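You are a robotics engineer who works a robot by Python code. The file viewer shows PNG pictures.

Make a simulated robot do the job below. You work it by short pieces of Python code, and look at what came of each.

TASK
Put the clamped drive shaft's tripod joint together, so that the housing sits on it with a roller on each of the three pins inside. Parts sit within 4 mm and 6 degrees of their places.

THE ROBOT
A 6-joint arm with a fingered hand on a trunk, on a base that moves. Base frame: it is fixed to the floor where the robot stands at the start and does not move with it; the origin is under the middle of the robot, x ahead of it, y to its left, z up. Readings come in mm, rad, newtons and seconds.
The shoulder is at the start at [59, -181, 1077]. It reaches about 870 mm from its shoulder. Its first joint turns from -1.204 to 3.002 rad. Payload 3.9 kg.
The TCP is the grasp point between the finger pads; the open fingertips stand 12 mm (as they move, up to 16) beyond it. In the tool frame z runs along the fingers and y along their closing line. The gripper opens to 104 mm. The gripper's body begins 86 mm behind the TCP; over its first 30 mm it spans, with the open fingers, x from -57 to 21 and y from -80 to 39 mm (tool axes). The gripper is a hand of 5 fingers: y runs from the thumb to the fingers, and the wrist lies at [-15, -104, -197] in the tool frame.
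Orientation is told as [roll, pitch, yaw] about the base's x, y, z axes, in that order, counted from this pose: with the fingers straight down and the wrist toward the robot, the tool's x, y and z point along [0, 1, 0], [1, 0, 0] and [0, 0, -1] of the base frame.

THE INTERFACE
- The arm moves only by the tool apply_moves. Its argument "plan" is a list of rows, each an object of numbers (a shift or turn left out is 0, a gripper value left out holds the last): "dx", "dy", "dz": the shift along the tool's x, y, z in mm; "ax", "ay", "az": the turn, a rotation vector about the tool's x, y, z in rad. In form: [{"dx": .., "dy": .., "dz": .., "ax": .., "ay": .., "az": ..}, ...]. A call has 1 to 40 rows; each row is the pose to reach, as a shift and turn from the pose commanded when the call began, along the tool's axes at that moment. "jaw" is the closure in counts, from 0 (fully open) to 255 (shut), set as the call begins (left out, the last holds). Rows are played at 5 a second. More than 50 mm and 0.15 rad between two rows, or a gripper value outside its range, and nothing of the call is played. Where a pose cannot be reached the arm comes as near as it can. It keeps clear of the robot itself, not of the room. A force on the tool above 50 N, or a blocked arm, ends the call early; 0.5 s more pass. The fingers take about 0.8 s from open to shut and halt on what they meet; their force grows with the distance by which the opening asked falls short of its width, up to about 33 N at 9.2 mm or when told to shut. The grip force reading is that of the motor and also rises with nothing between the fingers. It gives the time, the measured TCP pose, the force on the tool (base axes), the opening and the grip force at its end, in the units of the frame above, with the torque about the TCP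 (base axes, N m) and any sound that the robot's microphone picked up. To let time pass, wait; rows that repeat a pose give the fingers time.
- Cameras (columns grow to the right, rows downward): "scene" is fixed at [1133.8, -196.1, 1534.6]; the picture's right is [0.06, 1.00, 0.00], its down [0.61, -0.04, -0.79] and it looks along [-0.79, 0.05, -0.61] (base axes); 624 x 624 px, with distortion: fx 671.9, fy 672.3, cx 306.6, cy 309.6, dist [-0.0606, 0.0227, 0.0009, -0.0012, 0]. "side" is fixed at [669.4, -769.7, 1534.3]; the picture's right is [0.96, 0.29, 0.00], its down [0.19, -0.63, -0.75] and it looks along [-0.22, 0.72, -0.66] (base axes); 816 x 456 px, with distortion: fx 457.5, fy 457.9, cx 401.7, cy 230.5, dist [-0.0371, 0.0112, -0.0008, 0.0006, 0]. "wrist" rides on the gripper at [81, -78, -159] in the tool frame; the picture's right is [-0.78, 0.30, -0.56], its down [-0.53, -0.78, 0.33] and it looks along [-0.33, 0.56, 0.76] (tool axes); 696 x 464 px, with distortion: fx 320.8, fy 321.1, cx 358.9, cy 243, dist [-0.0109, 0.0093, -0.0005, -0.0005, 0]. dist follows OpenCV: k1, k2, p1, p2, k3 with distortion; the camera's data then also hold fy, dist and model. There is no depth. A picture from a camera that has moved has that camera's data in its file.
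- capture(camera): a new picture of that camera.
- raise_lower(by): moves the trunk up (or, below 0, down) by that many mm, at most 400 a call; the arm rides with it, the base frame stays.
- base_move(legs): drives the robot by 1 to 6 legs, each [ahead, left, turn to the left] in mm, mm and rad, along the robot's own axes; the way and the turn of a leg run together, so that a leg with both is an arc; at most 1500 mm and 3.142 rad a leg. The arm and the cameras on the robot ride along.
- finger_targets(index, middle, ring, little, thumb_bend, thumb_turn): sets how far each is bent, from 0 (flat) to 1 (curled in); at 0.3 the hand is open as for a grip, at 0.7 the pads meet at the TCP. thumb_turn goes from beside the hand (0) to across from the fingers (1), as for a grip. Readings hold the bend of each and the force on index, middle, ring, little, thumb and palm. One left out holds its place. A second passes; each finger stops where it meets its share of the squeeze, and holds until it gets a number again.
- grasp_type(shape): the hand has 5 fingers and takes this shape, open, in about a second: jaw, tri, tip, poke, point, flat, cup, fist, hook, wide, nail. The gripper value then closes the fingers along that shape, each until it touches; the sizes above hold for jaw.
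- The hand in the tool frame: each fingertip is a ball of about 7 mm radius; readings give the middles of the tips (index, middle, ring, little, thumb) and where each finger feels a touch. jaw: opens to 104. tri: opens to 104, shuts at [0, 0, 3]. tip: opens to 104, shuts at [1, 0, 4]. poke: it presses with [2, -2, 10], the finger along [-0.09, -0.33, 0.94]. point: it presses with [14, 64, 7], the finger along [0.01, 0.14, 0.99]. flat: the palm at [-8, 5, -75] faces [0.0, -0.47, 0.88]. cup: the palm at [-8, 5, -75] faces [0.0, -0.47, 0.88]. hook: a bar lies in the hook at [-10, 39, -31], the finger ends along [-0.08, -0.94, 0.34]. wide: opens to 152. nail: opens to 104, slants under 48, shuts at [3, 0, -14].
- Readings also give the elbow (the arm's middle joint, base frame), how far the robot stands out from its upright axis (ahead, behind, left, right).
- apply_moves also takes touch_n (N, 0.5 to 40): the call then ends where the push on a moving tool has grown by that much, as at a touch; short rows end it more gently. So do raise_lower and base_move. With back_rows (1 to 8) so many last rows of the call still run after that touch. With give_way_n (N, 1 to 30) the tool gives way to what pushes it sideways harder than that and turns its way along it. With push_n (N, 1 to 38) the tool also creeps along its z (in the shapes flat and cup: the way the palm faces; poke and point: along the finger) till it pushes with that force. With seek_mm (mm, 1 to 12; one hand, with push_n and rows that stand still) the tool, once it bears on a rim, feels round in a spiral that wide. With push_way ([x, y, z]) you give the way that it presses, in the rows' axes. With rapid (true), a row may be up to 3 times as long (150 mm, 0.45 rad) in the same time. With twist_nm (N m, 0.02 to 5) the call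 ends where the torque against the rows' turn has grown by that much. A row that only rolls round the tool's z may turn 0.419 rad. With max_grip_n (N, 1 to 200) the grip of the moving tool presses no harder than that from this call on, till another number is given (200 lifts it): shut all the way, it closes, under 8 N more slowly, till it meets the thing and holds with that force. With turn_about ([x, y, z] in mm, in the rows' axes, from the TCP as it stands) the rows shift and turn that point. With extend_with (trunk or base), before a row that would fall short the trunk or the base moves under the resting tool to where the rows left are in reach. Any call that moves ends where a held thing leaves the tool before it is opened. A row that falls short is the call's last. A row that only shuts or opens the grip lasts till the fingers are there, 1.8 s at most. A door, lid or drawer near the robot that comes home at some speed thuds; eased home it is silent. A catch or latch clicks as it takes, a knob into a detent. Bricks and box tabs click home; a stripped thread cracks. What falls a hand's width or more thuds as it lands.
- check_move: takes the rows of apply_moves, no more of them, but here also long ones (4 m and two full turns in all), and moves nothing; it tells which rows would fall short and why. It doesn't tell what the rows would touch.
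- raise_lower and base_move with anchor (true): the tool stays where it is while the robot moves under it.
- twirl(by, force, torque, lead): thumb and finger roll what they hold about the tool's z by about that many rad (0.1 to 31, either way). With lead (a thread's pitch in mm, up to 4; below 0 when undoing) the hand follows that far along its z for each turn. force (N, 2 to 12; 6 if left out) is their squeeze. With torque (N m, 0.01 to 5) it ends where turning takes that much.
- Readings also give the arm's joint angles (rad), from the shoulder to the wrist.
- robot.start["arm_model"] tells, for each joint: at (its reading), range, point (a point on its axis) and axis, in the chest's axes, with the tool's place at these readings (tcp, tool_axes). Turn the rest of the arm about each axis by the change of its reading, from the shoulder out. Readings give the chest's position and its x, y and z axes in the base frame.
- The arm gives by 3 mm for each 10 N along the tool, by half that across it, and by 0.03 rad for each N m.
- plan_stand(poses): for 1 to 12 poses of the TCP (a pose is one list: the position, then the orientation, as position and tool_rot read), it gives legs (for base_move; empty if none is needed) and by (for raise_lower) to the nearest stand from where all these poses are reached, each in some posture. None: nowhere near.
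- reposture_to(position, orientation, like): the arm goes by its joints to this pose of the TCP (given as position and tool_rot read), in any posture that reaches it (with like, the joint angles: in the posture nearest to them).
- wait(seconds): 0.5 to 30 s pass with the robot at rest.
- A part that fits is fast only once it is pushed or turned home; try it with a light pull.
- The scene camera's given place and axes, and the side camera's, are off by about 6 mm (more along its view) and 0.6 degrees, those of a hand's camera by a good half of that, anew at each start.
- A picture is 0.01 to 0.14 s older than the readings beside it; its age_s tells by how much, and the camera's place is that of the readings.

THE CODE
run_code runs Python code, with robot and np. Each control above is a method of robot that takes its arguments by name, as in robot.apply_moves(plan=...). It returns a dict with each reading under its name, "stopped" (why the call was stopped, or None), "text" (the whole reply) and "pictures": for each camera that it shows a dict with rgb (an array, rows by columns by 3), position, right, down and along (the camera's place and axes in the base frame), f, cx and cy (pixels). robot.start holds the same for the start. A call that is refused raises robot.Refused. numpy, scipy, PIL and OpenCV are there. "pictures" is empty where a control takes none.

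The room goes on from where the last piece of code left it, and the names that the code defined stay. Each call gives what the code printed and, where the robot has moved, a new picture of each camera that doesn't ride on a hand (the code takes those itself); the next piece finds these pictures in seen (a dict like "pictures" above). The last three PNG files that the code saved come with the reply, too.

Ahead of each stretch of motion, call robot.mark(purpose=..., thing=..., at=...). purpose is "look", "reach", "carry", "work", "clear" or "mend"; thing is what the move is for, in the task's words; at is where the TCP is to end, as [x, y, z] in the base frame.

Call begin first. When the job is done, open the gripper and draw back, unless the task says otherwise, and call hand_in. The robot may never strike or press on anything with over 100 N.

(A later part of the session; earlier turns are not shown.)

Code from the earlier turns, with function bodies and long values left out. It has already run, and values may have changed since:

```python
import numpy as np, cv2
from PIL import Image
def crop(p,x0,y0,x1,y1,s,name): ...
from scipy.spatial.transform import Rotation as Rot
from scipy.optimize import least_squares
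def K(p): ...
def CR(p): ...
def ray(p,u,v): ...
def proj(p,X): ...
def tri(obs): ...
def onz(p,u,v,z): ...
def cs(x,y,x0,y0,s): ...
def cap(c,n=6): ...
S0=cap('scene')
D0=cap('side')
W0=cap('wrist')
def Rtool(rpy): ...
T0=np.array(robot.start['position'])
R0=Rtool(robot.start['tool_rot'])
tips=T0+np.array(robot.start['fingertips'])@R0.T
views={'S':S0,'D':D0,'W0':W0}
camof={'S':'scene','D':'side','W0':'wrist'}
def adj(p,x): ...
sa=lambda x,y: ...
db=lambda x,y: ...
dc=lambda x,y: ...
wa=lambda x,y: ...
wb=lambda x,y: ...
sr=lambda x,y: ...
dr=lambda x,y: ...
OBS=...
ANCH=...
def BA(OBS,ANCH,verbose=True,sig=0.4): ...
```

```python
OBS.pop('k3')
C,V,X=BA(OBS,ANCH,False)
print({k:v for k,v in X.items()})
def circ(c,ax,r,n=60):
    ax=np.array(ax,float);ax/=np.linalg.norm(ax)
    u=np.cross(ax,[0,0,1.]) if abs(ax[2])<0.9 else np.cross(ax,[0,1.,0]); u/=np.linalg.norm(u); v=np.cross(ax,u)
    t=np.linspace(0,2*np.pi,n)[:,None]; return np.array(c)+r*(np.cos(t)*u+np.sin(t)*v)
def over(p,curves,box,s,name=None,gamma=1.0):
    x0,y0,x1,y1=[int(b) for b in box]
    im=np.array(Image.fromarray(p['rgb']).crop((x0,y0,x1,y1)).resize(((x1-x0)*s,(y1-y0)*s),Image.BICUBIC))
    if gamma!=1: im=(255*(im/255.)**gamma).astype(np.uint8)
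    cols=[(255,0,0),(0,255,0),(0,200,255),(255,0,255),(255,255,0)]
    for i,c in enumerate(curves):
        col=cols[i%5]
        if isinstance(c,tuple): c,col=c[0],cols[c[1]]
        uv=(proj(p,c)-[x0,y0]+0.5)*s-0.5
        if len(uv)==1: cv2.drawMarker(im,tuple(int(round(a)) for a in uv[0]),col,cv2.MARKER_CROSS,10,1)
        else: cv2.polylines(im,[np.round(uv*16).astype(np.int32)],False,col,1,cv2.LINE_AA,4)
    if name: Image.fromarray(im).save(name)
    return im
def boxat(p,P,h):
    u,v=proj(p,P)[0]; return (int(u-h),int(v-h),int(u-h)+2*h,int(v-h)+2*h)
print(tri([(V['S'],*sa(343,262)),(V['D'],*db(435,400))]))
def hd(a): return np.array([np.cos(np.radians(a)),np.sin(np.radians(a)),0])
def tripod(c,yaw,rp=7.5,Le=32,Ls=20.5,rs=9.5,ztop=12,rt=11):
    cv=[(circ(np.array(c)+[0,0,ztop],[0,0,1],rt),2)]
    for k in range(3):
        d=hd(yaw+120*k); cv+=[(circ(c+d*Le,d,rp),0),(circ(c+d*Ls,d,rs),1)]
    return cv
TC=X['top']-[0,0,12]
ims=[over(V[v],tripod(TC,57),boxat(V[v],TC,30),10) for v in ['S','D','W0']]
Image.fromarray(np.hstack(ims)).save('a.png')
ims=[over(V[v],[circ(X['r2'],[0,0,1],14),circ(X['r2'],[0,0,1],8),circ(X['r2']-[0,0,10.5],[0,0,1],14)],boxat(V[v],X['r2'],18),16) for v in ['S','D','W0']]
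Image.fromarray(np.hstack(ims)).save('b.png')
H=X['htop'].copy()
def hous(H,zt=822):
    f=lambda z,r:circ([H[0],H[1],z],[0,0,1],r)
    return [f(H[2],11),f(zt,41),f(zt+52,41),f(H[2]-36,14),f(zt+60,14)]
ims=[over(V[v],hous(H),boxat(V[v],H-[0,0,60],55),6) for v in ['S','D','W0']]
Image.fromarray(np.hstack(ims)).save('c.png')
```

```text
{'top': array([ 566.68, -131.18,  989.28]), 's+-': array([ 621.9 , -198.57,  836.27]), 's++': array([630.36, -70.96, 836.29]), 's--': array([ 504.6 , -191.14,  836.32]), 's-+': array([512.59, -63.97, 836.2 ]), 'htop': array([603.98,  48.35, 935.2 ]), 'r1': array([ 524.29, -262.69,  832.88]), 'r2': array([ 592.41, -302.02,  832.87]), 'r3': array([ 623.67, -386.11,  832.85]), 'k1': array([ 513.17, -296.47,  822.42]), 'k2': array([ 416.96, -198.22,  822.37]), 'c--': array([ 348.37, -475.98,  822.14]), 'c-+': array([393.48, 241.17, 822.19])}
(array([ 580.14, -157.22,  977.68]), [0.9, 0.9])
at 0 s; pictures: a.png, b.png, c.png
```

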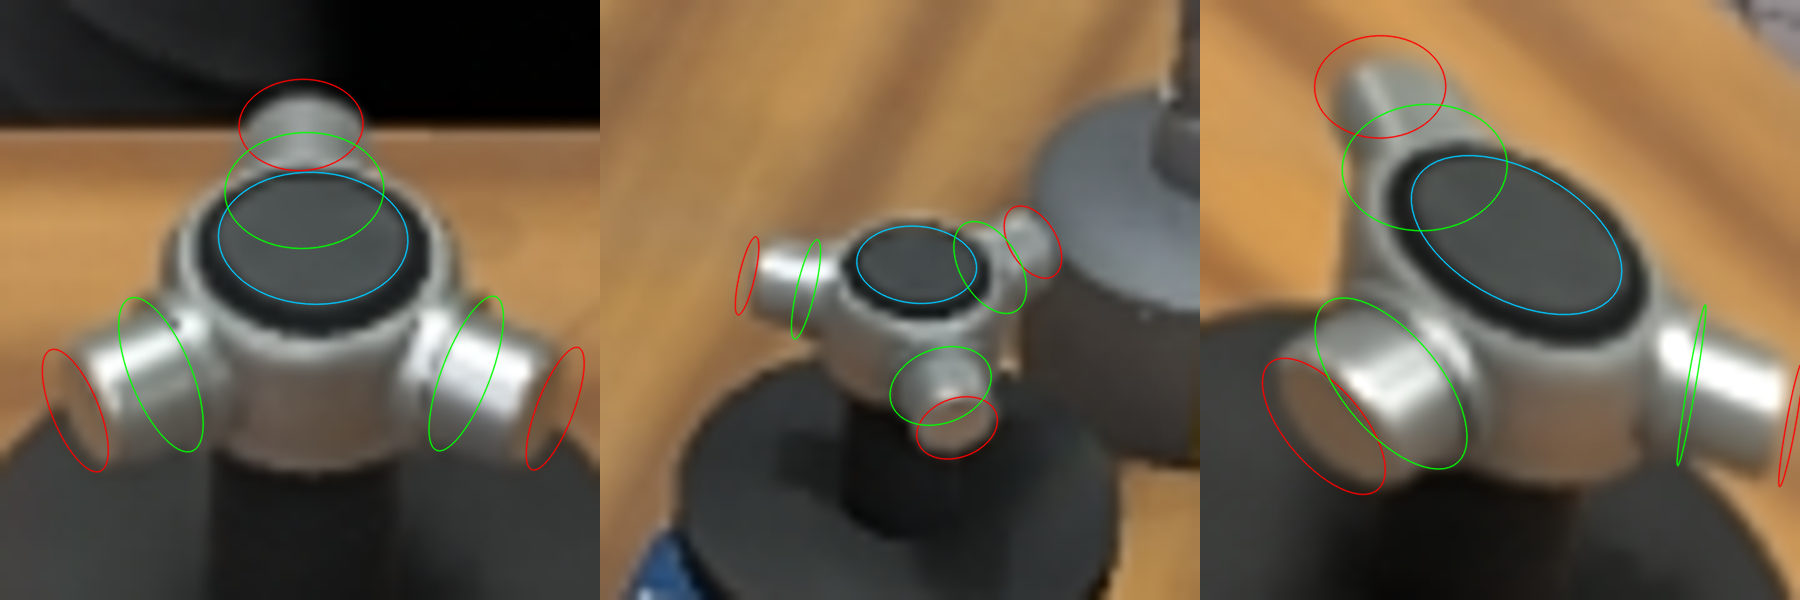

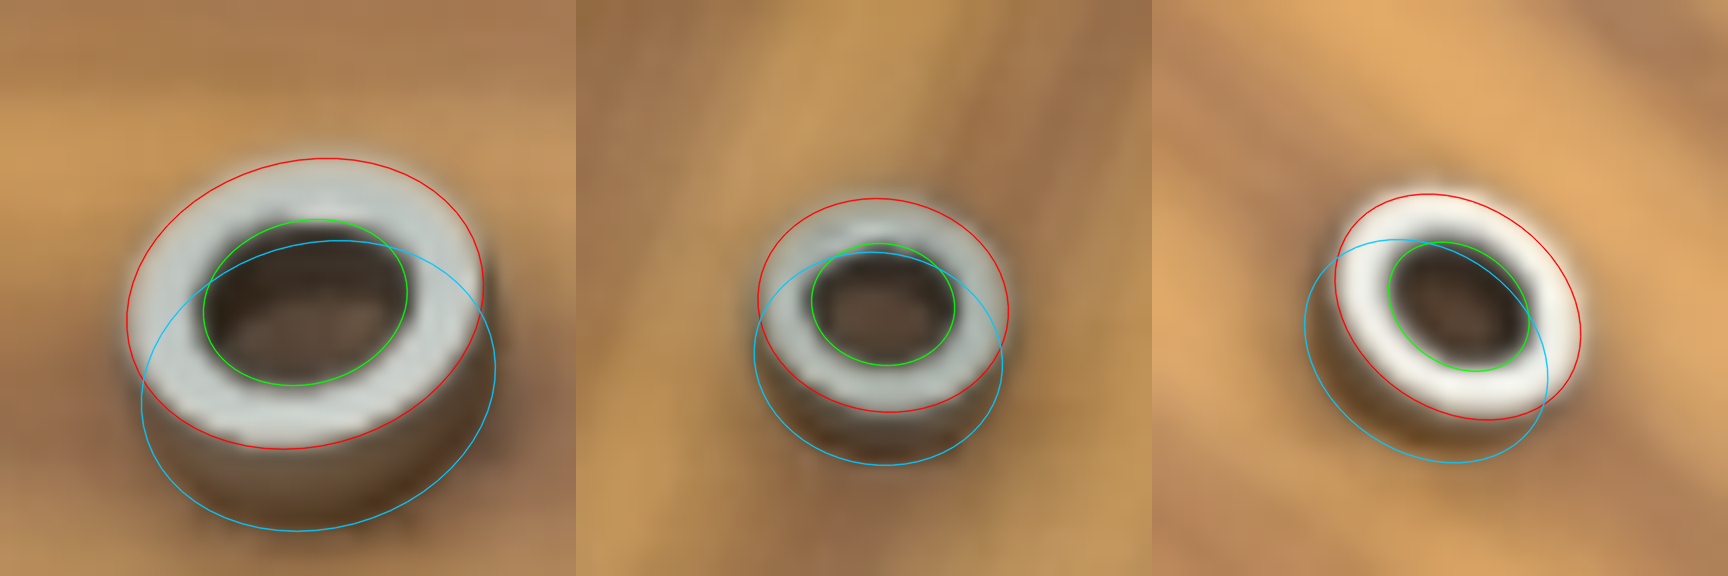

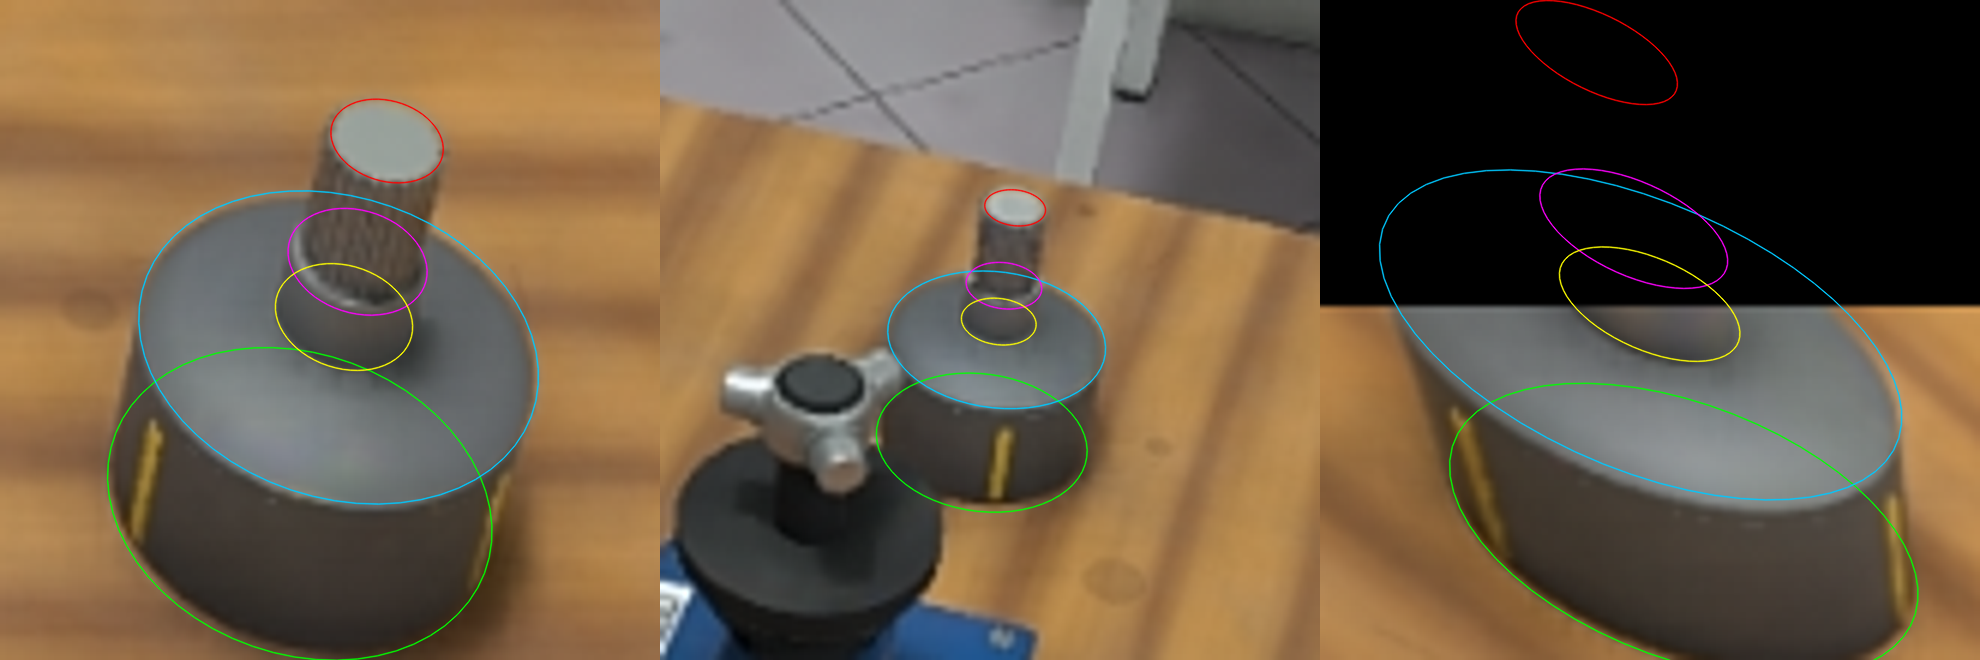

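```python
AM=robot.start['arm_model']
q0=np.array(AM['at']);PT=np.array(AM['point']);AX=np.array(AM['axis']);RG=np.array(AM['range'])
RG[0]=[-1.15,2.96]
TCP0=np.array(AM['tcp']);TA0=np.array(AM['tool_axes']).T
JI=[0,1,3,4,5,6]
def chest(r): return np.array(r['chest position'],float),np.array(r['chest axes'],float).T
CH=chest(robot.start)
def fk(q,ch=None,full=False):
    cp,cR=ch or CH
    R=cR.copy();t=cp.copy();pts=[];axs=[]
    for i in JI:
        a=AX[i]/np.linalg.norm(AX[i]); pts.append(R@PT[i]+t); axs.append(R@a)
        Ri=Rot.from_rotvec(a*(q[i]-q0[i])).as_matrix()
        t=t+R@(PT[i]-Ri@PT[i]); R=R@Ri
    if full: return R@TCP0+t,R@TA0,np.array(pts),np.array(axs)
    return R@TCP0+t,R@TA0
def ik(P,R,qi,ch=None,it=60):
    q=np.array(qi,float)
    for k in range(it):
        p,r,pts,axs=fk(q,ch,True)
        e=np.r_[(P-p)/300,Rot.from_matrix(R@r.T).as_rotvec()]
        if np.linalg.norm(e)<1e-4: break
        J=np.vstack([np.cross(axs,p-pts).T/300,axs.T])
        dq=J.T@np.linalg.solve(J@J.T+1e-3*np.eye(6),e)
        dq*=min(1,0.4/np.abs(dq).max())
        q[JI]+=dq; q=np.clip(q,RG[:,0],RG[:,1])
    return q,np.linalg.norm(e)
def margin(q): return np.min(np.minimum(q-RG[:,0],RG[:,1]-q)[JI])
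print(fk(q0,full=True))
def Rins(head,th,roll,inner=False):
    # ring axis a (table side) = cos th z + sin th x ; roll 0: x up
    a=hd(head) if inner else -hd(head); d=np.array([0,0,-1.])
    t=np.radians(th); z=np.cos(t)*a+np.sin(t)*d; x=np.sin(t)*a-np.cos(t)*d
    R=np.array([x,np.cross(z,x),z]).T
    return Rot.from_rotvec(a*np.radians(roll)).as_matrix()@R
def Rpick(yaw,th):
    return Rot.from_euler('z',yaw,degrees=True).as_matrix()@Rtool([0,0,0])@Rot.from_rotvec([0,-np.radians(th),0]).as_matrix()
print(Rpick(0,30).T@[0,0,-1])
seeds=[q0,np.array([1.0,1.5,0,1.0,0,0.8,0]),np.array([1.0,1.5,0,1.0,0,-0.8,0]),np.array([1.,1.5,0,1.,2,1,-2]),np.array([1.,1.5,0,1.,-2,1,2]),np.array([1.,1.5,0,1.,-2,-1,2]),np.array([0.,.5,0,1.,1.5,-1,-1.5])]
def best(P,R,ch=None):
    out=[]
    for s in seeds:
        q,e=ik(P,R,s,ch,40)
        if e<2e-3 and not any(np.abs(q-o).max()<0.05 for o in out): out.append(q)
    return out
for nm,h in (('A',177),('B',297),('C',57)):
    for th in (0,30):
        for roll in range(-180,180,45):
            R=Rins(h,th,roll);P=TC+hd(h)*30
            o=best(P,R)
            print(nm,th,roll,'y',R[:,1],[ (np.round(q[JI],1).tolist(),round(margin(q),2)) for q in o])
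```

```text
(array([ 319.24, -370.9 , 1164.09]), array([[ 0.,  1.,  0.],
       [ 1.,  0., -0.],
       [-0.,  0., -1.]]), array([[  58.88, -111.18, 1076.62],
       [  58.82, -180.88, 1076.58],
       [ -18.17, -489.14, 1173.99],
       [  50.3 , -454.68, 1240.49],
       [ 214.42, -385.52, 1361.15],
       [ 247.57, -385.56, 1317.25]]), array([[-0.  , -1.  , -0.  ],
       [-0.61, -0.  , -0.79],
       [-0.74,  0.36,  0.57],
       [ 0.66,  0.58,  0.48],
       [ 0.46, -0.81,  0.35],
       [ 0.6 , -0.  , -0.8 ]]))
[0.5  0.   0.87]
A 0 -180 y [0.05 1.   0.  ] [([0.3, 0.6, 2.2, -2.1, 0.7, 1.4], np.float64(0.3))]
A 0 -135 y [0.04 0.71 0.71] [([0.1, -0.1, 2.4, 0.9, -0.6, -1.6], np.float64(0.06)), ([0.2, 0.1, 2.1, -1.5, 0.3, 0.9], np.float64(0.44))]
A 0 -90 y [ 0. -0.  1.] [([0.1, -0.4, 2.4, 1.3, -0.2, -1.6], np.float64(0.03)), ([0.1, -0.0, 2.3, 2.3, 0.0, -2.4], np.float64(0.17)), ([0.1, 0.1, 2.1, -2.7, -0.2, 2.7], np.float64(0.13))]
A 0 -45 y [-0.04 -0.71  0.71] []
A 0 0 y [-0.05 -1.    0.  ] []
A 0 45 y [-0.04 -0.71 -0.71] []
A 0 90 y [ 0. -0. -1.] []
A 0 135 y [ 0.04  0.71 -0.71] [([0.6, 0.4, 2.3, -2.5, 1.5, 1.0], np.float64(0.2))]
A 30 -180 y [0.05 1.   0.  ] [([0.1, 0.2, 2.4, 1.3, -0.5, -2.7], np.float64(0.14)), ([0.2, 0.1, 2.0, -1.3, 0.6, -0.3], np.float64(0.54))]
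A 30 -135 y [0.04 0.71 0.71] []
A 30 -90 y [ 0. -0.  1.] []
A 30 -45 y [-0.04 -0.71  0.71] []
A 30 0 y [-0.05 -1.    0.  ] []
A 30 45 y [-0.04 -0.71 -0.71] []
A 30 90 y [ 0. -0. -1.] [([0.7, 0.5, 2.2, -2.3, 1.7, 0.1], np.float64(0.29))]
A 30 135 y [ 0.04  0.71 -0.71] [([-0.5, 2.5, 2.1, -1.3, -0.9, 0.7], np.float64(0.06)), ([0.3, 0.6, 2.1, -1.9, 0.8, 0.2], np.float64(0.4)), ([0.3, 0.3, 2.5, 0.9, -1.2, -2.7], np.float64(0.04))]
B 0 -180 y [-0.89 -0.45  0.  ] []
B 0 -135 y [-0.63 -0.32  0.71] []
B 0 -90 y [0. 0. 1.] []
B 0 -45 y [0.63 0.32 0.71] [([1.0, 0.4, 1.0, 2.3, -1.6, -0.3], np.float64(0.37)), ([1.1, 0.3, 0.6, -1.0, 1.8, 2.5], np.float64(0.22))]
B 0 0 y [0.89 0.45 0.  ] [([0.9, 0.5, 1.4, 2.0, -1.5, 0.6], np.float64(0.5)), ([1.0, 0.4, 0.9, -1.3, 1.6, -3.0], np.float64(0.03))]
B 0 45 y [ 0.63  0.32 -0.71] [([1.1, 0.4, 0.9, -1.7, 1.9, -2.3], np.float64(0.09)), ([1.1, 0.4, 1.4, 1.6, -1.9, 1.3], np.float64(0.1))]
B 0 90 y [ 0.  0. -1.] []
B 0 135 y [-0.63 -0.32 -0.71] []
B 30 -180 y [-0.89 -0.45  0.  ] []
B 30 -135 y [-0.63 -0.32  0.71] []
B 30 -90 y [0. 0. 1.] [([0.9, 0.4, 1.1, 2.6, -1.5, -1.3], np.float64(0.29)), ([0.9, 0.2, 0.8, -0.7, 1.7, 1.6], np.float64(0.34))]
B 30 -45 y [0.63 0.32 0.71] [([0.8, 0.6, 1.6, 2.1, -1.2, -0.3], np.float64(0.78)), ([0.8, 0.4, 1.2, -1.1, 1.4, 2.5], np.float64(0.52))]
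B 30 0 y [0.89 0.45 0.  ] [([1.0, 0.4, 1.6, 1.6, -1.7, 0.5], np.float64(0.29))]
B 30 45 y [ 0.63  0.32 -0.71] []
B 30 90 y [ 0.  0. -1.] []
B 30 135 y [-0.63 -0.32 -0.71] []
C 0 -180 y [ 0.84 -0.54  0.  ] []
C 0 -135 y [ 0.59 -0.39  0.71] []
C 0 -90 y [-0.  0.  1.] []
C 0 -45 y [-0.59  0.39  0.71] []
C 0 0 y [-0.84  0.54  0.  ] []
C 0 45 y [-0.59  0.39 -0.71] []
C 0 90 y [-0.  0. -1.] []
C 0 135 y [ 0.59 -0.39 -0.71] []
C 30 -180 y [ 0.84 -0.54  0.  ] []
C 30 -135 y [ 0.59 -0.39  0.71] []
C 30 -90 y [0. 0. 1.] []
C 30 -45 y [-0.59  0.39  0.71] []
C 30 0 y [-0.84  0.54  0.  ] []
C 30 45 y [-0.59  0.39 -0.71] []
C 30 90 y [-0.  0. -1.] []
C 30 135 y [ 0.59 -0.39 -0.71] []
at 0 s; pictures: none, as the robot has not moved
```

```python
import time
AXn=AX/np.maximum(np.linalg.norm(AX,axis=1,keepdims=True),1e-9)
def skew(a): return np.array([[0,-a[2],a[1]],[a[2],0,-a[0]],[-a[1],a[0],0]])
def fkb(Q):
    n=len(Q);R=np.tile(np.eye(3),(n,1,1));t=np.zeros((n,3));pts=[];axs=[]
    for i in JI:
        pts.append(R@PT[i]+t);axs.append(R@AXn[i]);Kk=skew(AXn[i]);d=(Q[:,i]-q0[i])[:,None,None]
        Ri=np.eye(3)+np.sin(d)*Kk+(1-np.cos(d))*(Kk@Kk)
        t=t+np.einsum('nij,nj->ni',R,PT[i]-Ri@PT[i]);R=R@Ri
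    return R@TCP0+t,R@TA0,np.stack(pts,1),np.stack(axs,1)
def ikb(P,R,Q,it=50):
    Q=Q.copy()
    for k in range(it):
        p,r,pts,axs=fkb(Q)
        e=np.c_[(P-p)/300,Rot.from_matrix(R@r.transpose(0,2,1)).as_rotvec()]
        J=np.concatenate([np.cross(axs,p[:,None]-pts)/300,axs],2).transpose(0,2,1)
        dq=np.einsum('nji,nj->ni',J,np.linalg.solve(J@J.transpose(0,2,1)+5e-4*np.eye(6),e[...,None])[...,0])
        dq*=np.minimum(1,0.4/(np.abs(dq).max(1,keepdims=True)+1e-9))
        Q[:,JI]+=dq;Q=np.clip(Q,RG[:,0],RG[:,1])
    return Q,np.linalg.norm(e,axis=1)
def chat(dx=0,dy=0,dh=0,dz=0):
    Rz=Rot.from_euler('z',dh,degrees=True).as_matrix(); return Rz@CH[0]+[dx,dy,dz],Rz@CH[1]
sd2=np.array([q0,[0.8,0.6,0,1.6,2.1,-1.2,-0.3],[0.5,0.5,0,1.8,1.0,-1.2,0],[0.5,1.2,0,1.8,1.5,-1.2,1.5],[0.5,0.5,0,1.8,1.0,-1.0,-2]])
def solve(cases,sd=sd2):
    P=[];R=[]
    for p,r,ch in cases: P.append(ch[1].T@(p-ch[0]));R.append(ch[1].T@r)
    n=len(P);m=len(sd)
    Q,e=ikb(np.repeat(P,m,0),np.repeat(R,m,0),np.tile(sd,(n,1)))
    mg=np.min(np.minimum(Q-RG[:,0],RG[:,1]-Q)[:,JI],1); mg=np.minimum(mg,-Q[:,5]); mg[e>2e-3]=-1
    mg=mg.reshape(n,m);j=mg.argmax(1); return Q.reshape(n,m,7)[np.arange(n),j],mg.max(1)
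t=time.time()
rolls=[-90,-60,-45,-30,-15,0,15,30,45,60,90]
for dy,dz in ((0,0),(0,130),(0,250),(150,0),(150,130),(150,250)):
    print('dy,dz',dy,dz,rolls)
    for nm,h,inn in (('A',177,0),('B',297,0),('C',57,0),('Ci',57,1),('Bi',297,1)):
        for th in (30,45):
            Q,mg=solve([(TC+hd(h)*30,Rins(h,th,r,inn),chat(0,dy,0,dz)) for r in rolls])
            print('  ',nm,th,mg)
print(time.time()-t)
```

```text
dy,dz 0 0 [-90, -60, -45, -30, -15, 0, 15, 30, 45, 60, 90]
   A 30 [-1. -1. -1. -1. -1. -1. -1. -1. -1. -1. -1.]
   A 45 [-1. -1. -1. -1. -1. -1. -1. -1. -1. -1. -1.]
   B 30 [ 0.29  0.58  0.78  0.69  0.51  0.29  0.07 -1.   -1.   -1.   -1.  ]
   B 45 [ 0.24  0.74  0.69  0.69  0.44  0.16 -1.   -1.   -1.   -1.   -1.  ]
   C 30 [-1. -1. -1. -1. -1. -1. -1. -1. -1. -1. -1.]
   C 45 [-1. -1. -1. -1. -1. -1. -1. -1. -1. -1. -1.]
   Ci 30 [ 0.27  0.14  0.05  0.04  0.07  0.15  0.17  0.03 -1.   -1.   -1.  ]
   Ci 45 [ 0.24 -1.   -1.   -1.   -1.    0.06 -1.   -1.   -1.   -1.   -1.  ]
   Bi 30 [ 0.07 -1.   -1.   -1.   -1.   -1.   -1.   -1.   -1.   -1.   -1.  ]
   Bi 45 [-1. -1. -1. -1. -1. -1. -1. -1. -1. -1. -1.]
dy,dz 0 130 [-90, -60, -45, -30, -15, 0, 15, 30, 45, 60, 90]
   A 30 [ 0.04 -1.   -1.   -1.   -1.   -1.   -1.   -1.   -1.   -1.    0.18]
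   A 45 [ 0.04 -1.   -1.   -1.   -1.   -1.   -1.   -1.   -1.    0.05  0.21]
   B 30 [-1.    0.58  0.67  0.66  0.55  0.38  0.19  0.01 -1.   -1.   -1.  ]
   B 45 [ 0.29  0.66  0.88  0.79  0.57  0.31  0.08 -1.   -1.   -1.   -1.  ]
   C 30 [-1. -1. -1. -1. -1. -1. -1. -1. -1. -1. -1.]
   C 45 [-1. -1. -1. -1. -1. -1. -1. -1. -1. -1. -1.]
   Ci 30 [0.1  0.29 0.18 0.13 0.14 0.19 0.27 0.36 0.24 0.17 0.11]
   Ci 45 [-1.    0.01 -1.   -1.   -1.    0.08  0.2   0.12  0.02 -1.   -1.  ]
   Bi 30 [-1. -1. -1. -1. -1. -1. -1. -1. -1. -1. -1.]
   Bi 45 [-1. -1. -1. -1. -1. -1. -1. -1. -1. -1. -1.]
dy,dz 0 250 [-90, -60, -45, -30, -15, 0, 15, 30, 45, 60, 90]
   A 30 [ 0.06  0.07 -1.   -1.   -1.   -1.   -1.   -1.   -1.   -1.    0.25]
   A 45 [ 0.15 -1.   -1.   -1.   -1.   -1.   -1.   -1.   -1.    0.12  0.43]
   B 30 [-1.   -1.    0.47  0.57  0.55  0.45  0.32  0.2   0.18 -1.   -1.  ]
   B 45 [-1.    0.65  0.81  0.79  0.65  0.45  0.27  0.13  0.15 -1.   -1.  ]
   C 30 [-1. -1. -1. -1. -1. -1. -1. -1. -1. -1. -1.]
   C 45 [-1. -1. -1. -1. -1. -1. -1. -1. -1. -1. -1.]
   Ci 30 [0.04 0.15 0.21 0.24 0.22 0.25 0.3  0.37 0.45 0.41 0.25]
   Ci 45 [-1.   -1.    0.08  0.05  0.08  0.14  0.23  0.33  0.3   0.21  0.09]
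   Bi 30 [-1. -1. -1. -1. -1. -1. -1. -1. -1. -1. -1.]
   Bi 45 [-1. -1. -1. -1. -1. -1. -1. -1. -1. -1. -1.]
dy,dz 150 0 [-90, -60, -45, -30, -15, 0, 15, 30, 45, 60, 90]
   A 30 [ 0.56  0.23  0.09  0.01  0.    0.06  0.17  0.03 -1.   -1.   -1.  ]
   A 45 [ 0.39  0.1   0.01 -1.    0.02  0.12 -1.   -1.   -1.    0.07 -1.  ]
   B 30 [-1.    0.39  0.45  0.41  0.3   0.13 -1.   -1.   -1.   -1.   -1.  ]
   B 45 [ 0.1   0.39  0.63  0.6   0.37  0.11 -1.   -1.   -1.   -1.   -1.  ]
   C 30 [-1. -1. -1. -1. -1. -1. -1. -1. -1. -1.  0.]
   C 45 [-1.   -1.   -1.   -1.   -1.   -1.   -1.   -1.   -1.   -1.    0.04]
   Ci 30 [-0.51  0.19  0.33  0.28  0.27  0.3   0.37  0.42  0.27  0.14 -1.  ]
   Ci 45 [-0.25  0.32  0.24  0.22  0.26  0.34  0.17  0.04 -1.   -1.   -1.  ]
   Bi 30 [ 0.34  0.13  0.05 -1.   -1.   -1.   -1.   -1.    0.04 -1.    0.07]
   Bi 45 [ 0.11 -1.   -1.   -1.   -1.   -1.   -1.   -1.   -1.   -1.    0.04]
dy,dz 150 130 [-90, -60, -45, -30, -15, 0, 15, 30, 45, 60, 90]
   A 30 [-0.64  0.35  0.25  0.16  0.11  0.11  0.18  0.31  0.25  0.2  -1.  ]
   A 45 [0.42 0.22 0.13 0.07 0.07 0.13 0.25 0.12 0.1  0.25 0.14]
   B 30 [-1.   -1.    0.25  0.34  0.31  0.21  0.08  0.03 -1.   -1.   -1.  ]
   B 45 [-1.    0.46  0.65  0.62  0.47  0.26  0.06 -1.   -1.   -1.   -1.  ]
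   C 30 [-1.   -1.   -1.   -1.   -1.   -1.   -1.   -1.   -1.   -1.    0.11]
   C 45 [-1.   -1.   -1.   -1.   -1.   -1.   -1.   -1.   -1.   -1.    0.06]
   Ci 30 [-0.88 -1.    0.18  0.44  0.42  0.42  0.46  0.54  0.5   0.34  0.08]
   Ci 45 [-0.66 -1.    0.4   0.39  0.37  0.41  0.48  0.32  0.17  0.05 -1.  ]
   Bi 30 [ 0.12 -1.   -1.   -1.    0.01  0.05  0.1   0.   -1.   -1.    0.21]
   Bi 45 [-1.   -1.   -1.   -1.   -1.   -1.   -1.    0.03  0.1  -1.    0.08]
dy,dz 150 250 [-90, -60, -45, -30, -15, 0, 15, 30, 45, 60, 90]
   A 30 [0.3  0.35 0.34 0.29 0.24 0.22 0.25 0.34 0.46 0.42 0.12]
   A 45 [0.39 0.29 0.23 0.19 0.16 0.19 0.28 0.43 0.45 0.45 0.47]
   B 30 [-1. -1. -1. -1. -1. -1. -1. -1. -1. -1. -1.]
   B 45 [-1.   -1.    0.39  0.53  0.49  0.37  0.25 -1.   -1.   -1.   -1.  ]
   C 30 [-1.   -1.   -1.   -1.   -1.   -1.   -1.   -1.   -1.   -1.    0.14]
   C 45 [-1.   -1.   -1.   -1.   -1.   -1.   -1.   -1.    0.09  0.16  0.1 ]
   Ci 30 [-1.   -0.65 -1.    0.21  0.45  0.65  0.67  0.74  0.68  0.5   0.19]
   Ci 45 [-1.   -0.33  0.05  0.39  0.61  0.61  0.67  0.57  0.39  0.25 -1.  ]
   Bi 30 [-1.   -1.   -1.   -1.   -1.   -1.   -1.   -1.    0.09  0.2   0.26]
   Bi 45 [-1.   -1.   -1.   -1.    0.02  0.08  0.06 -1.   -1.   -1.    0.21]
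2.1018800735473633
at 0 s; pictures: none, as the robot has not moved
```

```python
def solve2(cases,sd,br=-1):
    P=[];R=[]
    for p,r,ch in cases: P.append(ch[1].T@(p-ch[0]));R.append(ch[1].T@r)
    n=len(P);m=len(sd)
    Q,e=ikb(np.repeat(P,m,0),np.repeat(R,m,0),np.tile(sd,(n,1)),40)
    mg=np.min(np.minimum(Q-RG[:,0],RG[:,1]-Q)[:,JI],1); mg=np.minimum(mg,br*Q[:,5]); mg=np.minimum(mg,Q[:,3]-0.3); mg[e>2e-3]=-1
    mg=mg.reshape(n,m);j=mg.argmax(1); return Q.reshape(n,m,7)[np.arange(n),j],mg.max(1)
sd3=np.array([[0.8,0.6,0,1.6,2.1,-1.2,-0.3],[0.5,0.5,0,1.8,1.0,-1.2,0],[0.5,1.2,0,1.5,0,-1.2,1.5],[0.5,0.5,0,1.8,1.0,-1.0,-2],[0.8,0.5,0,1.,-1.0,-1.3,1.5],[0.8,0.5,0,1.,-1.0,-1.3,-1]])
sd3p=sd3.copy();sd3p[:,5]*=-1;sd3p[:,4]=((sd3[:,4])%(2*np.pi))-np.pi;sd3p[:,6]=(sd3[:,6]%(2*np.pi))-np.pi
rolls=list(range(-180,180,20))
t=time.time()
for dx,dy,dh,dz in ((0,0,0,0),(50,50,0,0),(50,150,0,0),(50,250,0,0),(50,350,0,0),(50,350,-30,0),(50,50,30,0),(50,150,30,0),(50,50,0,-120),(50,150,0,-120),(50,250,0,-120),(50,150,0,100),(50,250,0,100)):
    print('stand',dx,dy,dh,dz)
    for nm,h in (('A',177),('B',297),('C',57)):
        s=''
        for br,sd in ((-1,sd3),(1,sd3p)):
            Q,mg=solve2([(TC+hd(h)*35,Rins(h,0,r),chat(dx,dy,dh,dz)) for r in rolls],sd,br)
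            s+=f' br{br}: '+' '.join(f'{r}:{m:.2f}' for r,m in zip(rolls,mg) if m>0.08)
        print('  ',nm,s)
print(time.time()-t)
```

```text
stand 0 0 0 0
   A  br-1: -100:0.09 -80:0.19 -60:0.13 br1: -180:0.28 -160:0.34 -140:0.34 -120:0.30 120:0.15 140:0.19 160:0.23
   B  br-1: -60:0.16 -40:0.40 -20:0.50 0:0.49 20:0.35 40:0.15 br1: -40:0.25 20:0.29 40:0.13
   C  br-1:  br1: 
stand 50 50 0 0
   A  br-1: -180:0.19 -160:0.24 -140:0.20 -120:0.28 -100:0.31 -80:0.33 -60:0.31 160:0.09 br1: -140:0.18 -120:0.24 -100:0.23 160:0.10
   B  br-1: -60:0.23 -40:0.38 -20:0.52 0:0.53 20:0.41 40:0.19 br1: -40:0.26 20:0.27 40:0.11
   C  br-1:  br1: 
stand 50 150 0 0
   A  br-1: -120:0.46 -100:0.44 -80:0.42 -60:0.38 -40:0.33 -20:0.23 br1: 100:0.13
   B  br-1: -40:0.10 -20:0.24 0:0.27 20:0.19 br1: -20:0.09
   C  br-1: -160:0.11 -140:0.16 -120:0.20 140:0.09 br1: -100:0.10
stand 50 250 0 0
   A  br-1: -80:0.20 -60:0.19 -40:0.26 -20:0.30 0:0.19 20:0.10 br1: -60:0.09
   B  br-1:  br1: 
   C  br-1: -180:0.28 -160:0.31 -140:0.36 -120:0.32 -100:0.10 140:0.17 160:0.27 br1: -180:0.25 -160:0.22 -120:0.25 -100:0.25 140:0.10 160:0.29
stand 50 350 0 0
   A  br-1:  br1: 
   B  br-1:  br1: 
   C  br-1: -180:0.51 -160:0.54 -140:0.53 -120:0.39 -100:0.18 120:0.09 140:0.25 160:0.40 br1: -180:0.46 -160:0.29 -120:0.31 -100:0.32 140:0.10 160:0.28
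stand 50 350 -30 0
   A  br-1: -180:0.66 -160:0.76 -140:0.68 -120:0.50 -100:0.34 -80:0.19 -60:0.11 -40:0.12 -20:0.18 0:0.11 20:0.10 40:0.15 60:0.24 80:0.25 120:0.17 140:0.39 160:0.54 br1: -180:0.74 -160:0.79 -140:0.73 -120:0.66 -100:0.58 -80:0.45 -60:0.20 60:0.13 80:0.38 100:0.50 120:0.54 140:0.60 160:0.66
   B  br-1:  br1: 
   C  br-1:  br1: 
stand 50 50 30 0
   A  br-1: -60:0.17 -40:0.13 br1: 
   B  br-1: -60:0.16 br1: -80:0.10 -60:0.27
   C  br-1: -160:0.11 -140:0.10 br1: -180:0.14 -160:0.25 -140:0.11
stand 50 150 30 0
   A  br-1:  br1: 
   B  br-1:  br1: 
   C  br-1: -160:0.08 -140:0.08 br1: -160:0.09 -140:0.17
stand 50 50 0 -120
   A  br-1: -160:0.11 -120:0.11 br1: -180:0.12 140:0.17 160:0.16
   B  br-1: -80:0.15 -60:0.23 -40:0.36 -20:0.51 0:0.54 20:0.36 40:0.11 br1: -80:0.10 -60:0.29 0:0.34 20:0.22
   C  br-1:  br1: 
stand 50 150 0 -120
   A  br-1: -80:0.19 -60:0.12 br1: 100:0.25
   B  br-1: -60:0.14 -40:0.29 -20:0.35 0:0.30 20:0.14 br1: -40:0.14 0:0.14
   C  br-1: -160:0.09 -140:0.14 -120:0.21 -100:0.22 br1: -80:0.12
stand 50 250 0 -120
   A  br-1: -20:0.10 br1: 40:0.15 60:0.27
   B  br-1:  br1: 
   C  br-1: -180:0.28 -160:0.31 -140:0.35 -120:0.41 -100:0.31 140:0.11 160:0.28 br1: -180:0.24 -160:0.22 -140:0.11 -100:0.27 -80:0.23 160:0.28
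stand 50 150 0 100
   A  br-1: -160:0.57 -140:0.52 -120:0.40 -100:0.24 -80:0.12 -20:0.13 0:0.22 60:0.09 br1: -140:0.39 -120:0.42 -100:0.41 -80:0.35 -60:0.25 -40:0.17 -20:0.10 100:0.13
   B  br-1: 0:0.18 20:0.17 br1: 
   C  br-1: -180:0.10 -160:0.14 -140:0.19 140:0.09 160:0.08 br1: -120:0.09 140:0.10
stand 50 250 0 100
   A  br-1: -140:0.50 -120:0.25 -100:0.09 0:0.12 20:0.19 60:0.09 br1: -120:0.52 -100:0.49 -80:0.42 -60:0.33 -40:0.24 -20:0.17 0:0.11
   B  br-1:  br1: 
   C  br-1: -180:0.29 -160:0.33 -140:0.34 -120:0.14 120:0.08 140:0.24 160:0.28 br1: -180:0.26 -140:0.13 -120:0.27 140:0.16 160:0.31
2.6705024242401123
at 0 s; pictures: none, as the robot has not moved
```

```python
RL=[X['r1'],X['r2'],X['r3']]
out=[]
t=time.time()
rl=[-50,-35,-20,0,20,35,50]; yw=[-90,-60,-30,0,30,60,90]
for th in (40,):
  for dx in (0,50):
    for dy,dh in ((0,0),(100,0),(160,0),(220,0),(0,-15),(100,-15),(160,-15),(220,-15),(300,-15),(200,-30),(300,-30)):
      for dz in (-60,0,60,130):
        ch=chat(dx,dy,dh,dz)
        cs_=[(TC+hd(57)*32,Rins(57,th,r,1),ch) for r in rl]+[(TC+hd(177)*32,Rins(177,th,r),ch) for r in rl]+[(TC+hd(297)*32,Rins(297,th,r),ch) for r in rl]
        for P in RL: cs_+=[(P,Rpick(y,th),ch) for y in yw]
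        cs_+=[(H-[0,0,20],Rpick(y,0),ch) for y in yw]+[(TC+[0,0,140],Rpick(y,0),ch) for y in yw]
        Q,mg=solve2(cs_,sd3[:4]); mg=mg.reshape(-1,7)
        out.append((mg.max(1).min(),th,dx,dy,dh,dz,mg.max(1),[rl[i] for i in mg.argmax(1)[:3]],[yw[i] for i in mg.argmax(1)[3:]]))
out.sort(key=lambda o:-o[0])
for o in out[:15]: print(*o)
for o in out:
    if o[2]==0 and o[3]==0: print(*o)
print(time.time()-t)
```

```text
0.19556515554501264 40 50 220 0 130 [0.59 0.42 0.43 0.73 0.91 0.89 0.2  0.29] [35, -50, -35] [90, 0, 0, 30, 0]
0.07435677075405422 40 50 160 0 130 [0.46 0.19 0.6  0.79 0.77 0.9  0.16 0.07] [35, 20, -35] [90, 90, 0, 30, 0]
0.06321725607942752 40 0 160 -15 130 [0.35 0.19 0.34 0.75 0.71 0.63 0.08 0.06] [0, 50, -35] [60, 60, 30, 90, -30]
0.04491865193731215 40 50 220 0 60 [0.56 0.37 0.48 0.49 0.75 0.94 0.11 0.04] [35, -50, -35] [0, 0, 0, 0, 0]
0.0158454688776426 40 0 220 0 130 [0.63 0.44 0.26 0.81 0.93 0.77 0.29 0.02] [20, 0, -20] [0, 60, 30, 30, 0]
-1.0 40 0 0 0 -60 [ 0.09 -1.    0.75  0.31  0.5   0.62 -1.   -1.  ] [0, -50, -50] [90, 90, 60, -90, -90]
-1.0 40 0 0 0 0 [ 0.08 -1.    0.8   0.38  0.58  0.72 -1.   -1.  ] [0, -50, -50] [60, 90, 60, -90, -90]
-1.0 40 0 0 0 60 [ 0.11 -1.    0.82  0.41  0.66  0.79  0.03 -1.  ] [20, -50, -50] [90, 90, 60, 90, -90]
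-1.0 40 0 0 0 130 [ 0.25 -1.    0.8   0.54  0.73  0.91  0.04 -1.  ] [20, -50, -35] [90, 90, 60, 90, -90]
-1.0 40 0 100 0 -60 [ 0.22 -1.    0.67  0.54  0.59  0.73 -1.   -1.  ] [-20, -50, -35] [90, 60, 60, -90, -90]
-1.0 40 0 100 0 0 [ 0.3   0.04  0.69  0.57  0.62  0.85  0.02 -1.  ] [0, 20, -35] [90, 60, 60, 30, -90]
-1.0 40 0 100 0 60 [ 0.32  0.02  0.69  0.63  0.69  0.94  0.05 -1.  ] [-50, 20, -35] [90, 60, 60, 60, -90]
-1.0 40 0 100 0 130 [ 0.42  0.19  0.66  0.75  0.82  0.97  0.17 -1.  ] [20, 35, -35] [90, 60, 60, 60, -90]
-1.0 40 0 160 0 -60 [ 0.35  0.17  0.56  0.74  0.73  0.76  0.02 -1.  ] [0, 0, -50] [90, 60, 30, 0, -90]
-1.0 40 0 160 0 0 [ 0.33  0.15  0.55  0.76  0.77  0.89  0.03 -1.  ] [0, 0, -35] [90, 60, 30, 0, -90]
-1.0 40 0 0 0 -60 [ 0.09 -1.    0.75  0.31  0.5   0.62 -1.   -1.  ] [0, -50, -50] [90, 90, 60, -90, -90]
-1.0 40 0 0 0 0 [ 0.08 -1.    0.8   0.38  0.58  0.72 -1.   -1.  ] [0, -50, -50] [60, 90, 60, -90, -90]
-1.0 40 0 0 0 60 [ 0.11 -1.    0.82  0.41  0.66  0.79  0.03 -1.  ] [20, -50, -50] [90, 90, 60, 90, -90]
-1.0 40 0 0 0 130 [ 0.25 -1.    0.8   0.54  0.73  0.91  0.04 -1.  ] [20, -50, -35] [90, 90, 60, 90, -90]
-1.0 40 0 0 -15 -60 [-1.   -1.    0.52  0.13  0.3   0.43 -1.   -1.  ] [-50, -50, -50] [60, 60, 60, -90, -90]
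-1.0 40 0 0 -15 0 [-1.   -1.    0.52  0.2   0.31  0.53 -1.   -1.  ] [-50, -50, -50] [90, 60, 60, -90, -90]
-1.0 40 0 0 -15 60 [-1.   -1.    0.52  0.3   0.38  0.52 -1.   -1.  ] [-50, -50, -50] [90, 90, 60, -90, -90]
-1.0 40 0 0 -15 130 [ 0.07 -1.    0.51  0.43  0.5   0.55 -1.   -1.  ] [50, -50, -50] [90, 90, 90, -90, -90]
5.358743906021118
at 0 s; pictures: none, as the robot has not moved
```

```python
out=[]
rl=[-45,-30,-15,0,15,30,45]; yw=[-40,-20,0,20,40,60,80]
for th in (40,):
  for dx in (20,50):
    for dy,dh in ((200,0),(230,0),(260,0),(300,0),(230,-8),(260,-8),(300,-8),(200,8),(230,8),(330,-15)):
      for dz in (100,140,180,220):
        ch=chat(dx,dy,dh,dz)
        cs_=[(TC+hd(57)*32,Rins(57,th,r,1),ch) for r in rl]+[(TC+hd(177)*32,Rins(177,th,r),ch) for r in rl]+[(TC+hd(297)*40,Rins(297,th,r),ch) for r in rl]
        for P in RL: cs_+=[(P,Rpick(y,th),ch) for y in yw]
        cs_+=[(H-[0,0,20],Rpick(y,0),ch) for y in yw]+[(TC+[0,0,120],Rpick(y,0),ch) for y in yw]
        Q,mg=solve2(cs_,sd3[:4]); mg=mg.reshape(-1,7)
        out.append((round(mg.max(1).min(),2),th,dx,dy,dh,dz,mg.max(1),[rl[i] for i in mg.argmax(1)[:3]],[yw[i] for i in mg.argmax(1)[3:]],mg,Q.reshape(-1,7,7)))
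out.sort(key=lambda o:-o[0])
for o in out[:12]: print(*o[:-2])
print(out[0][-2])
def rpy(R): return Rot.from_matrix(R@Rtool([0,0,0]).T).as_euler('xyz')
poses=[list(TC+hd(57)*32)+list(rpy(Rins(57,40,10,1))),list(TC+hd(177)*32)+list(rpy(Rins(177,40,-30))),list(TC+hd(297)*35)+list(rpy(Rins(297,40,-30)))]+[list(P)+list(rpy(Rpick(30,40))) for P in RL]
poses=[[float(a) for a in p] for p in poses]
print(robot.plan_stand(poses=poses))
```

```text
0.48 40 50 200 8 220 [0.69 0.52 0.48 0.81 0.86 0.65 0.49 0.62] [45, -45, -15] [0, -20, 0, 20, 60]
0.41 40 20 200 8 180 [0.74 0.53 0.41 0.77 0.95 0.74 0.42 0.57] [45, -45, -15] [0, 0, 0, 20, 40]
0.39 40 50 230 8 180 [0.73 0.62 0.39 0.73 0.91 0.7  0.42 0.63] [45, -45, -15] [0, 0, 0, 40, 60]
0.38 40 50 200 8 180 [0.64 0.52 0.52 0.68 0.96 0.77 0.38 0.59] [45, -45, -15] [0, 0, 0, 20, 60]
0.37 40 20 200 8 220 [0.8  0.52 0.37 0.9  0.83 0.61 0.49 0.56] [45, -45, -15] [0, 0, 0, 20, 40]
0.34 40 50 200 0 220 [0.61 0.37 0.36 0.83 0.78 0.64 0.38 0.34] [30, -45, -15] [80, 0, 40, 40, 40]
0.34 40 50 230 8 220 [0.77 0.62 0.34 0.86 0.9  0.58 0.53 0.7 ] [45, -45, -15] [0, -20, 0, 20, 60]
0.32 40 20 200 8 140 [0.7  0.52 0.47 0.66 0.95 0.86 0.32 0.45] [45, -45, -30] [0, 0, 0, 0, 20]
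0.32 40 20 230 8 140 [0.79 0.59 0.32 0.7  1.   0.79 0.33 0.54] [45, -45, -30] [0, 0, 0, 40, 40]
0.29 40 50 200 0 180 [0.55 0.35 0.41 0.75 0.87 0.78 0.29 0.3 ] [30, -45, -30] [0, 80, 0, 40, 0]
0.28 40 50 230 0 180 [0.61 0.46 0.28 0.84 0.88 0.71 0.36 0.35] [30, -45, -15] [80, 0, 0, 20, 0]
0.27 40 20 230 8 180 [0.83 0.63 0.27 0.81 0.9  0.67 0.44 0.64] [45, -45, -15] [0, -20, 0, 0, 40]
[[-0.57 -1.   -0.66 -1.   -1.   -1.    0.69]
 [ 0.52  0.5   0.48  0.36  0.26  0.18 -1.  ]
 [ 0.21  0.44  0.48  0.4   0.23  0.04 -1.  ]
 [ 0.55  0.78  0.81  0.62  0.23  0.    0.38]
 [ 0.69  0.86  0.86  0.59  0.37  0.47  0.68]
 [ 0.12  0.58  0.65  0.46  0.47  0.44 -1.  ]
 [ 0.16  0.23  0.34  0.49  0.46  0.38  0.22]
 [ 0.2   0.23 -1.   -1.   -1.    0.62  0.26]]
{'stopped': None, 'text': 'legs: [[0.0, 150.0, 0.0]]\nby: 0.0', 'legs': [[0.0, 150.0, 0.0]], 'by': 0.0, 'pictures': {}}
at 0 s; pictures: scene, side
```

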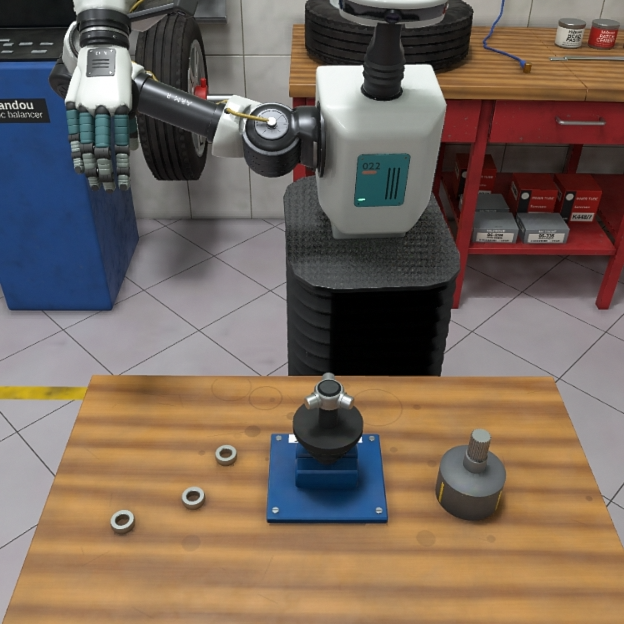

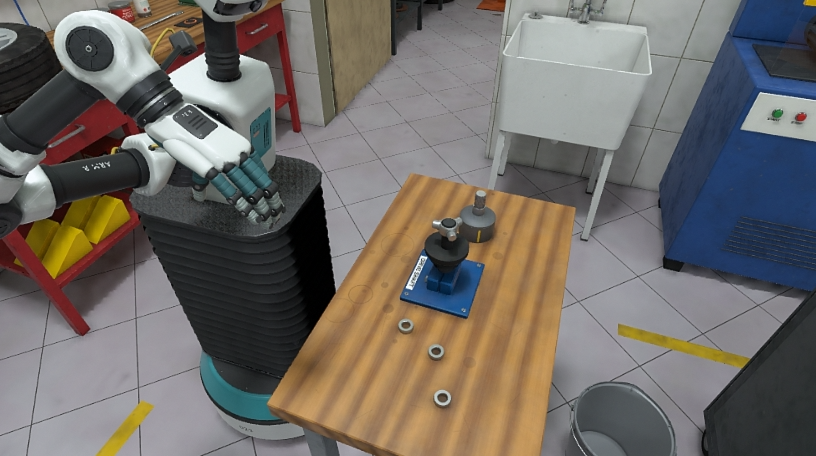

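```python
def show(r,keys=('stopped','clock','position','tool_rot','contact_force','wrist_torque','gripper_width','finger_force','finger forces','bend','fingertips','joint angles')):
    for k in keys:
        if k in r: print(k,r[k],end=' | ')
    print()
robot.mark(purpose='reach',thing='first roller',at=[524,-263,830])
r=robot.grasp_type(shape='tip'); print(r['text'])
St=cap('scene',3);Dt=cap('side',3);Wt=cap('wrist',3); rt=r
r=robot.base_move(legs=[[55,200,0.14]]); print(r['text'])
r=robot.raise_lower(by=170,anchor=True); print(r['text'])
crop(St,50,60,170,210,6,'a.png');crop(Dt,180,130,300,240,7,'b.png')
W1=cap('wrist');Image.fromarray(np.vstack([Wt['rgb'],W1['rgb']])).resize((1044,1392),Image.LANCZOS).save('c.png')
```

```text
clock: 0.9
position: [320.0, -375.9, 1161.8]
tool_rot: [0.004, -0.001, 0.001]
contact_force: [0.2, -0.2, -0.1]
wrist_torque: [0.0, 0.03, -0.01]
gripper_width: 102.9
finger_force: 0.0
shape: tip
bend: [0.31, 0.9, 0.92, 0.92, 0.3, 0.97]
finger forces: [0.0, 0.0, 0.0, 0.0, 0.1, 0.1]
fingertips: [[-0.2, 57.9, 2.7], [-9.0, -4.1, -42.6], [-25.9, -8.7, -49.7], [-36.3, -10.0, -56.0], [0.4, -58.5, 2.1]]
joint angles: [1.1, 1.943, 0.0, 2.241, 2.023, -1.559, 0.618]
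elbow: [-17.8, -489.7, 1174.5]
trunk travel left (down, up): [-191.0, 266.0]
robot x, y, heading: [1.9, 1.1, -0.002]
stands out: [387.0, 284.0, 284.0, 573.0]
chest position: [20.0, -3.6, 1082.9]
chest axes: [[0.9827, 0.0007, -0.1851], [0.0, 1.0, 0.0037], [0.1851, -0.0036, 0.9827]]
clock: 3.0
position: [408.7, -130.0, 1162.0]
tool_rot: [0.002, 0.001, 0.14]
contact_force: [0.4, 0.6, 0.5]
wrist_torque: [0.0, -0.01, -0.01]
gripper_width: 104.2
finger_force: 0.0
shape: tip
bend: [0.3, 0.93, 0.95, 0.96, 0.3, 0.97]
finger forces: [0.1, 0.0, 0.0, 0.0, 0.0, 0.0]
fingertips: [[0.3, 58.2, 1.7], [-9.1, -4.3, -46.6], [-25.3, -6.7, -54.6], [-35.7, -9.0, -62.1], [-0.4, -60.0, 2.3]]
joint angles: [1.1, 1.943, 0.0, 2.244, 2.025, -1.559, 0.62]
elbow: [91.9, -291.0, 1173.6]
trunk travel left (down, up): [-191.0, 266.0]
robot x, y, heading: [42.3, 197.2, 0.137]
stands out: [387.0, 317.0, 284.0, 572.0]
chest position: [61.4, 195.3, 1083.9]
chest axes: [[0.9732, 0.1362, -0.1851], [-0.138, 0.9904, 0.0029], [0.1837, 0.0228, 0.9827]]
clock: 4.2
position: [408.6, -132.4, 1160.8]
tool_rot: [0.003, -0.001, 0.14]
contact_force: [0.3, -0.5, -0.9]
wrist_torque: [-0.01, -0.01, 0.01]
gripper_width: 104.2
finger_force: 0.1
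shape: tip
bend: [0.3, 0.93, 0.95, 0.96, 0.3, 0.97]
finger forces: [0.0, 0.1, 0.0, 0.0, 0.0, 0.0]
fingertips: [[0.3, 58.2, 1.7], [-9.1, -4.3, -46.6], [-25.3, -6.7, -54.6], [-35.7, -9.0, -62.1], [-0.4, -60.0, 2.3]]
joint angles: [1.222, 1.691, 0.0, 2.269, 1.918, -1.796, 0.714]
elbow: [148.5, -304.3, 1130.3]
out of reach, approached as far as the arm can: row 1
trunk travel left (down, up): [-197.0, 260.0]
robot x, y, heading: [42.3, 197.1, 0.137]
stands out: [388.0, 317.0, 284.0, 587.0]
chest position: [60.1, 194.3, 1088.5]
chest axes: [[0.9745, 0.1364, -0.1782], [-0.1378, 0.9904, 0.0041], [0.177, 0.0206, 0.984]]
at 4 s; pictures: scene, side, a.png, b.png, c.png
```

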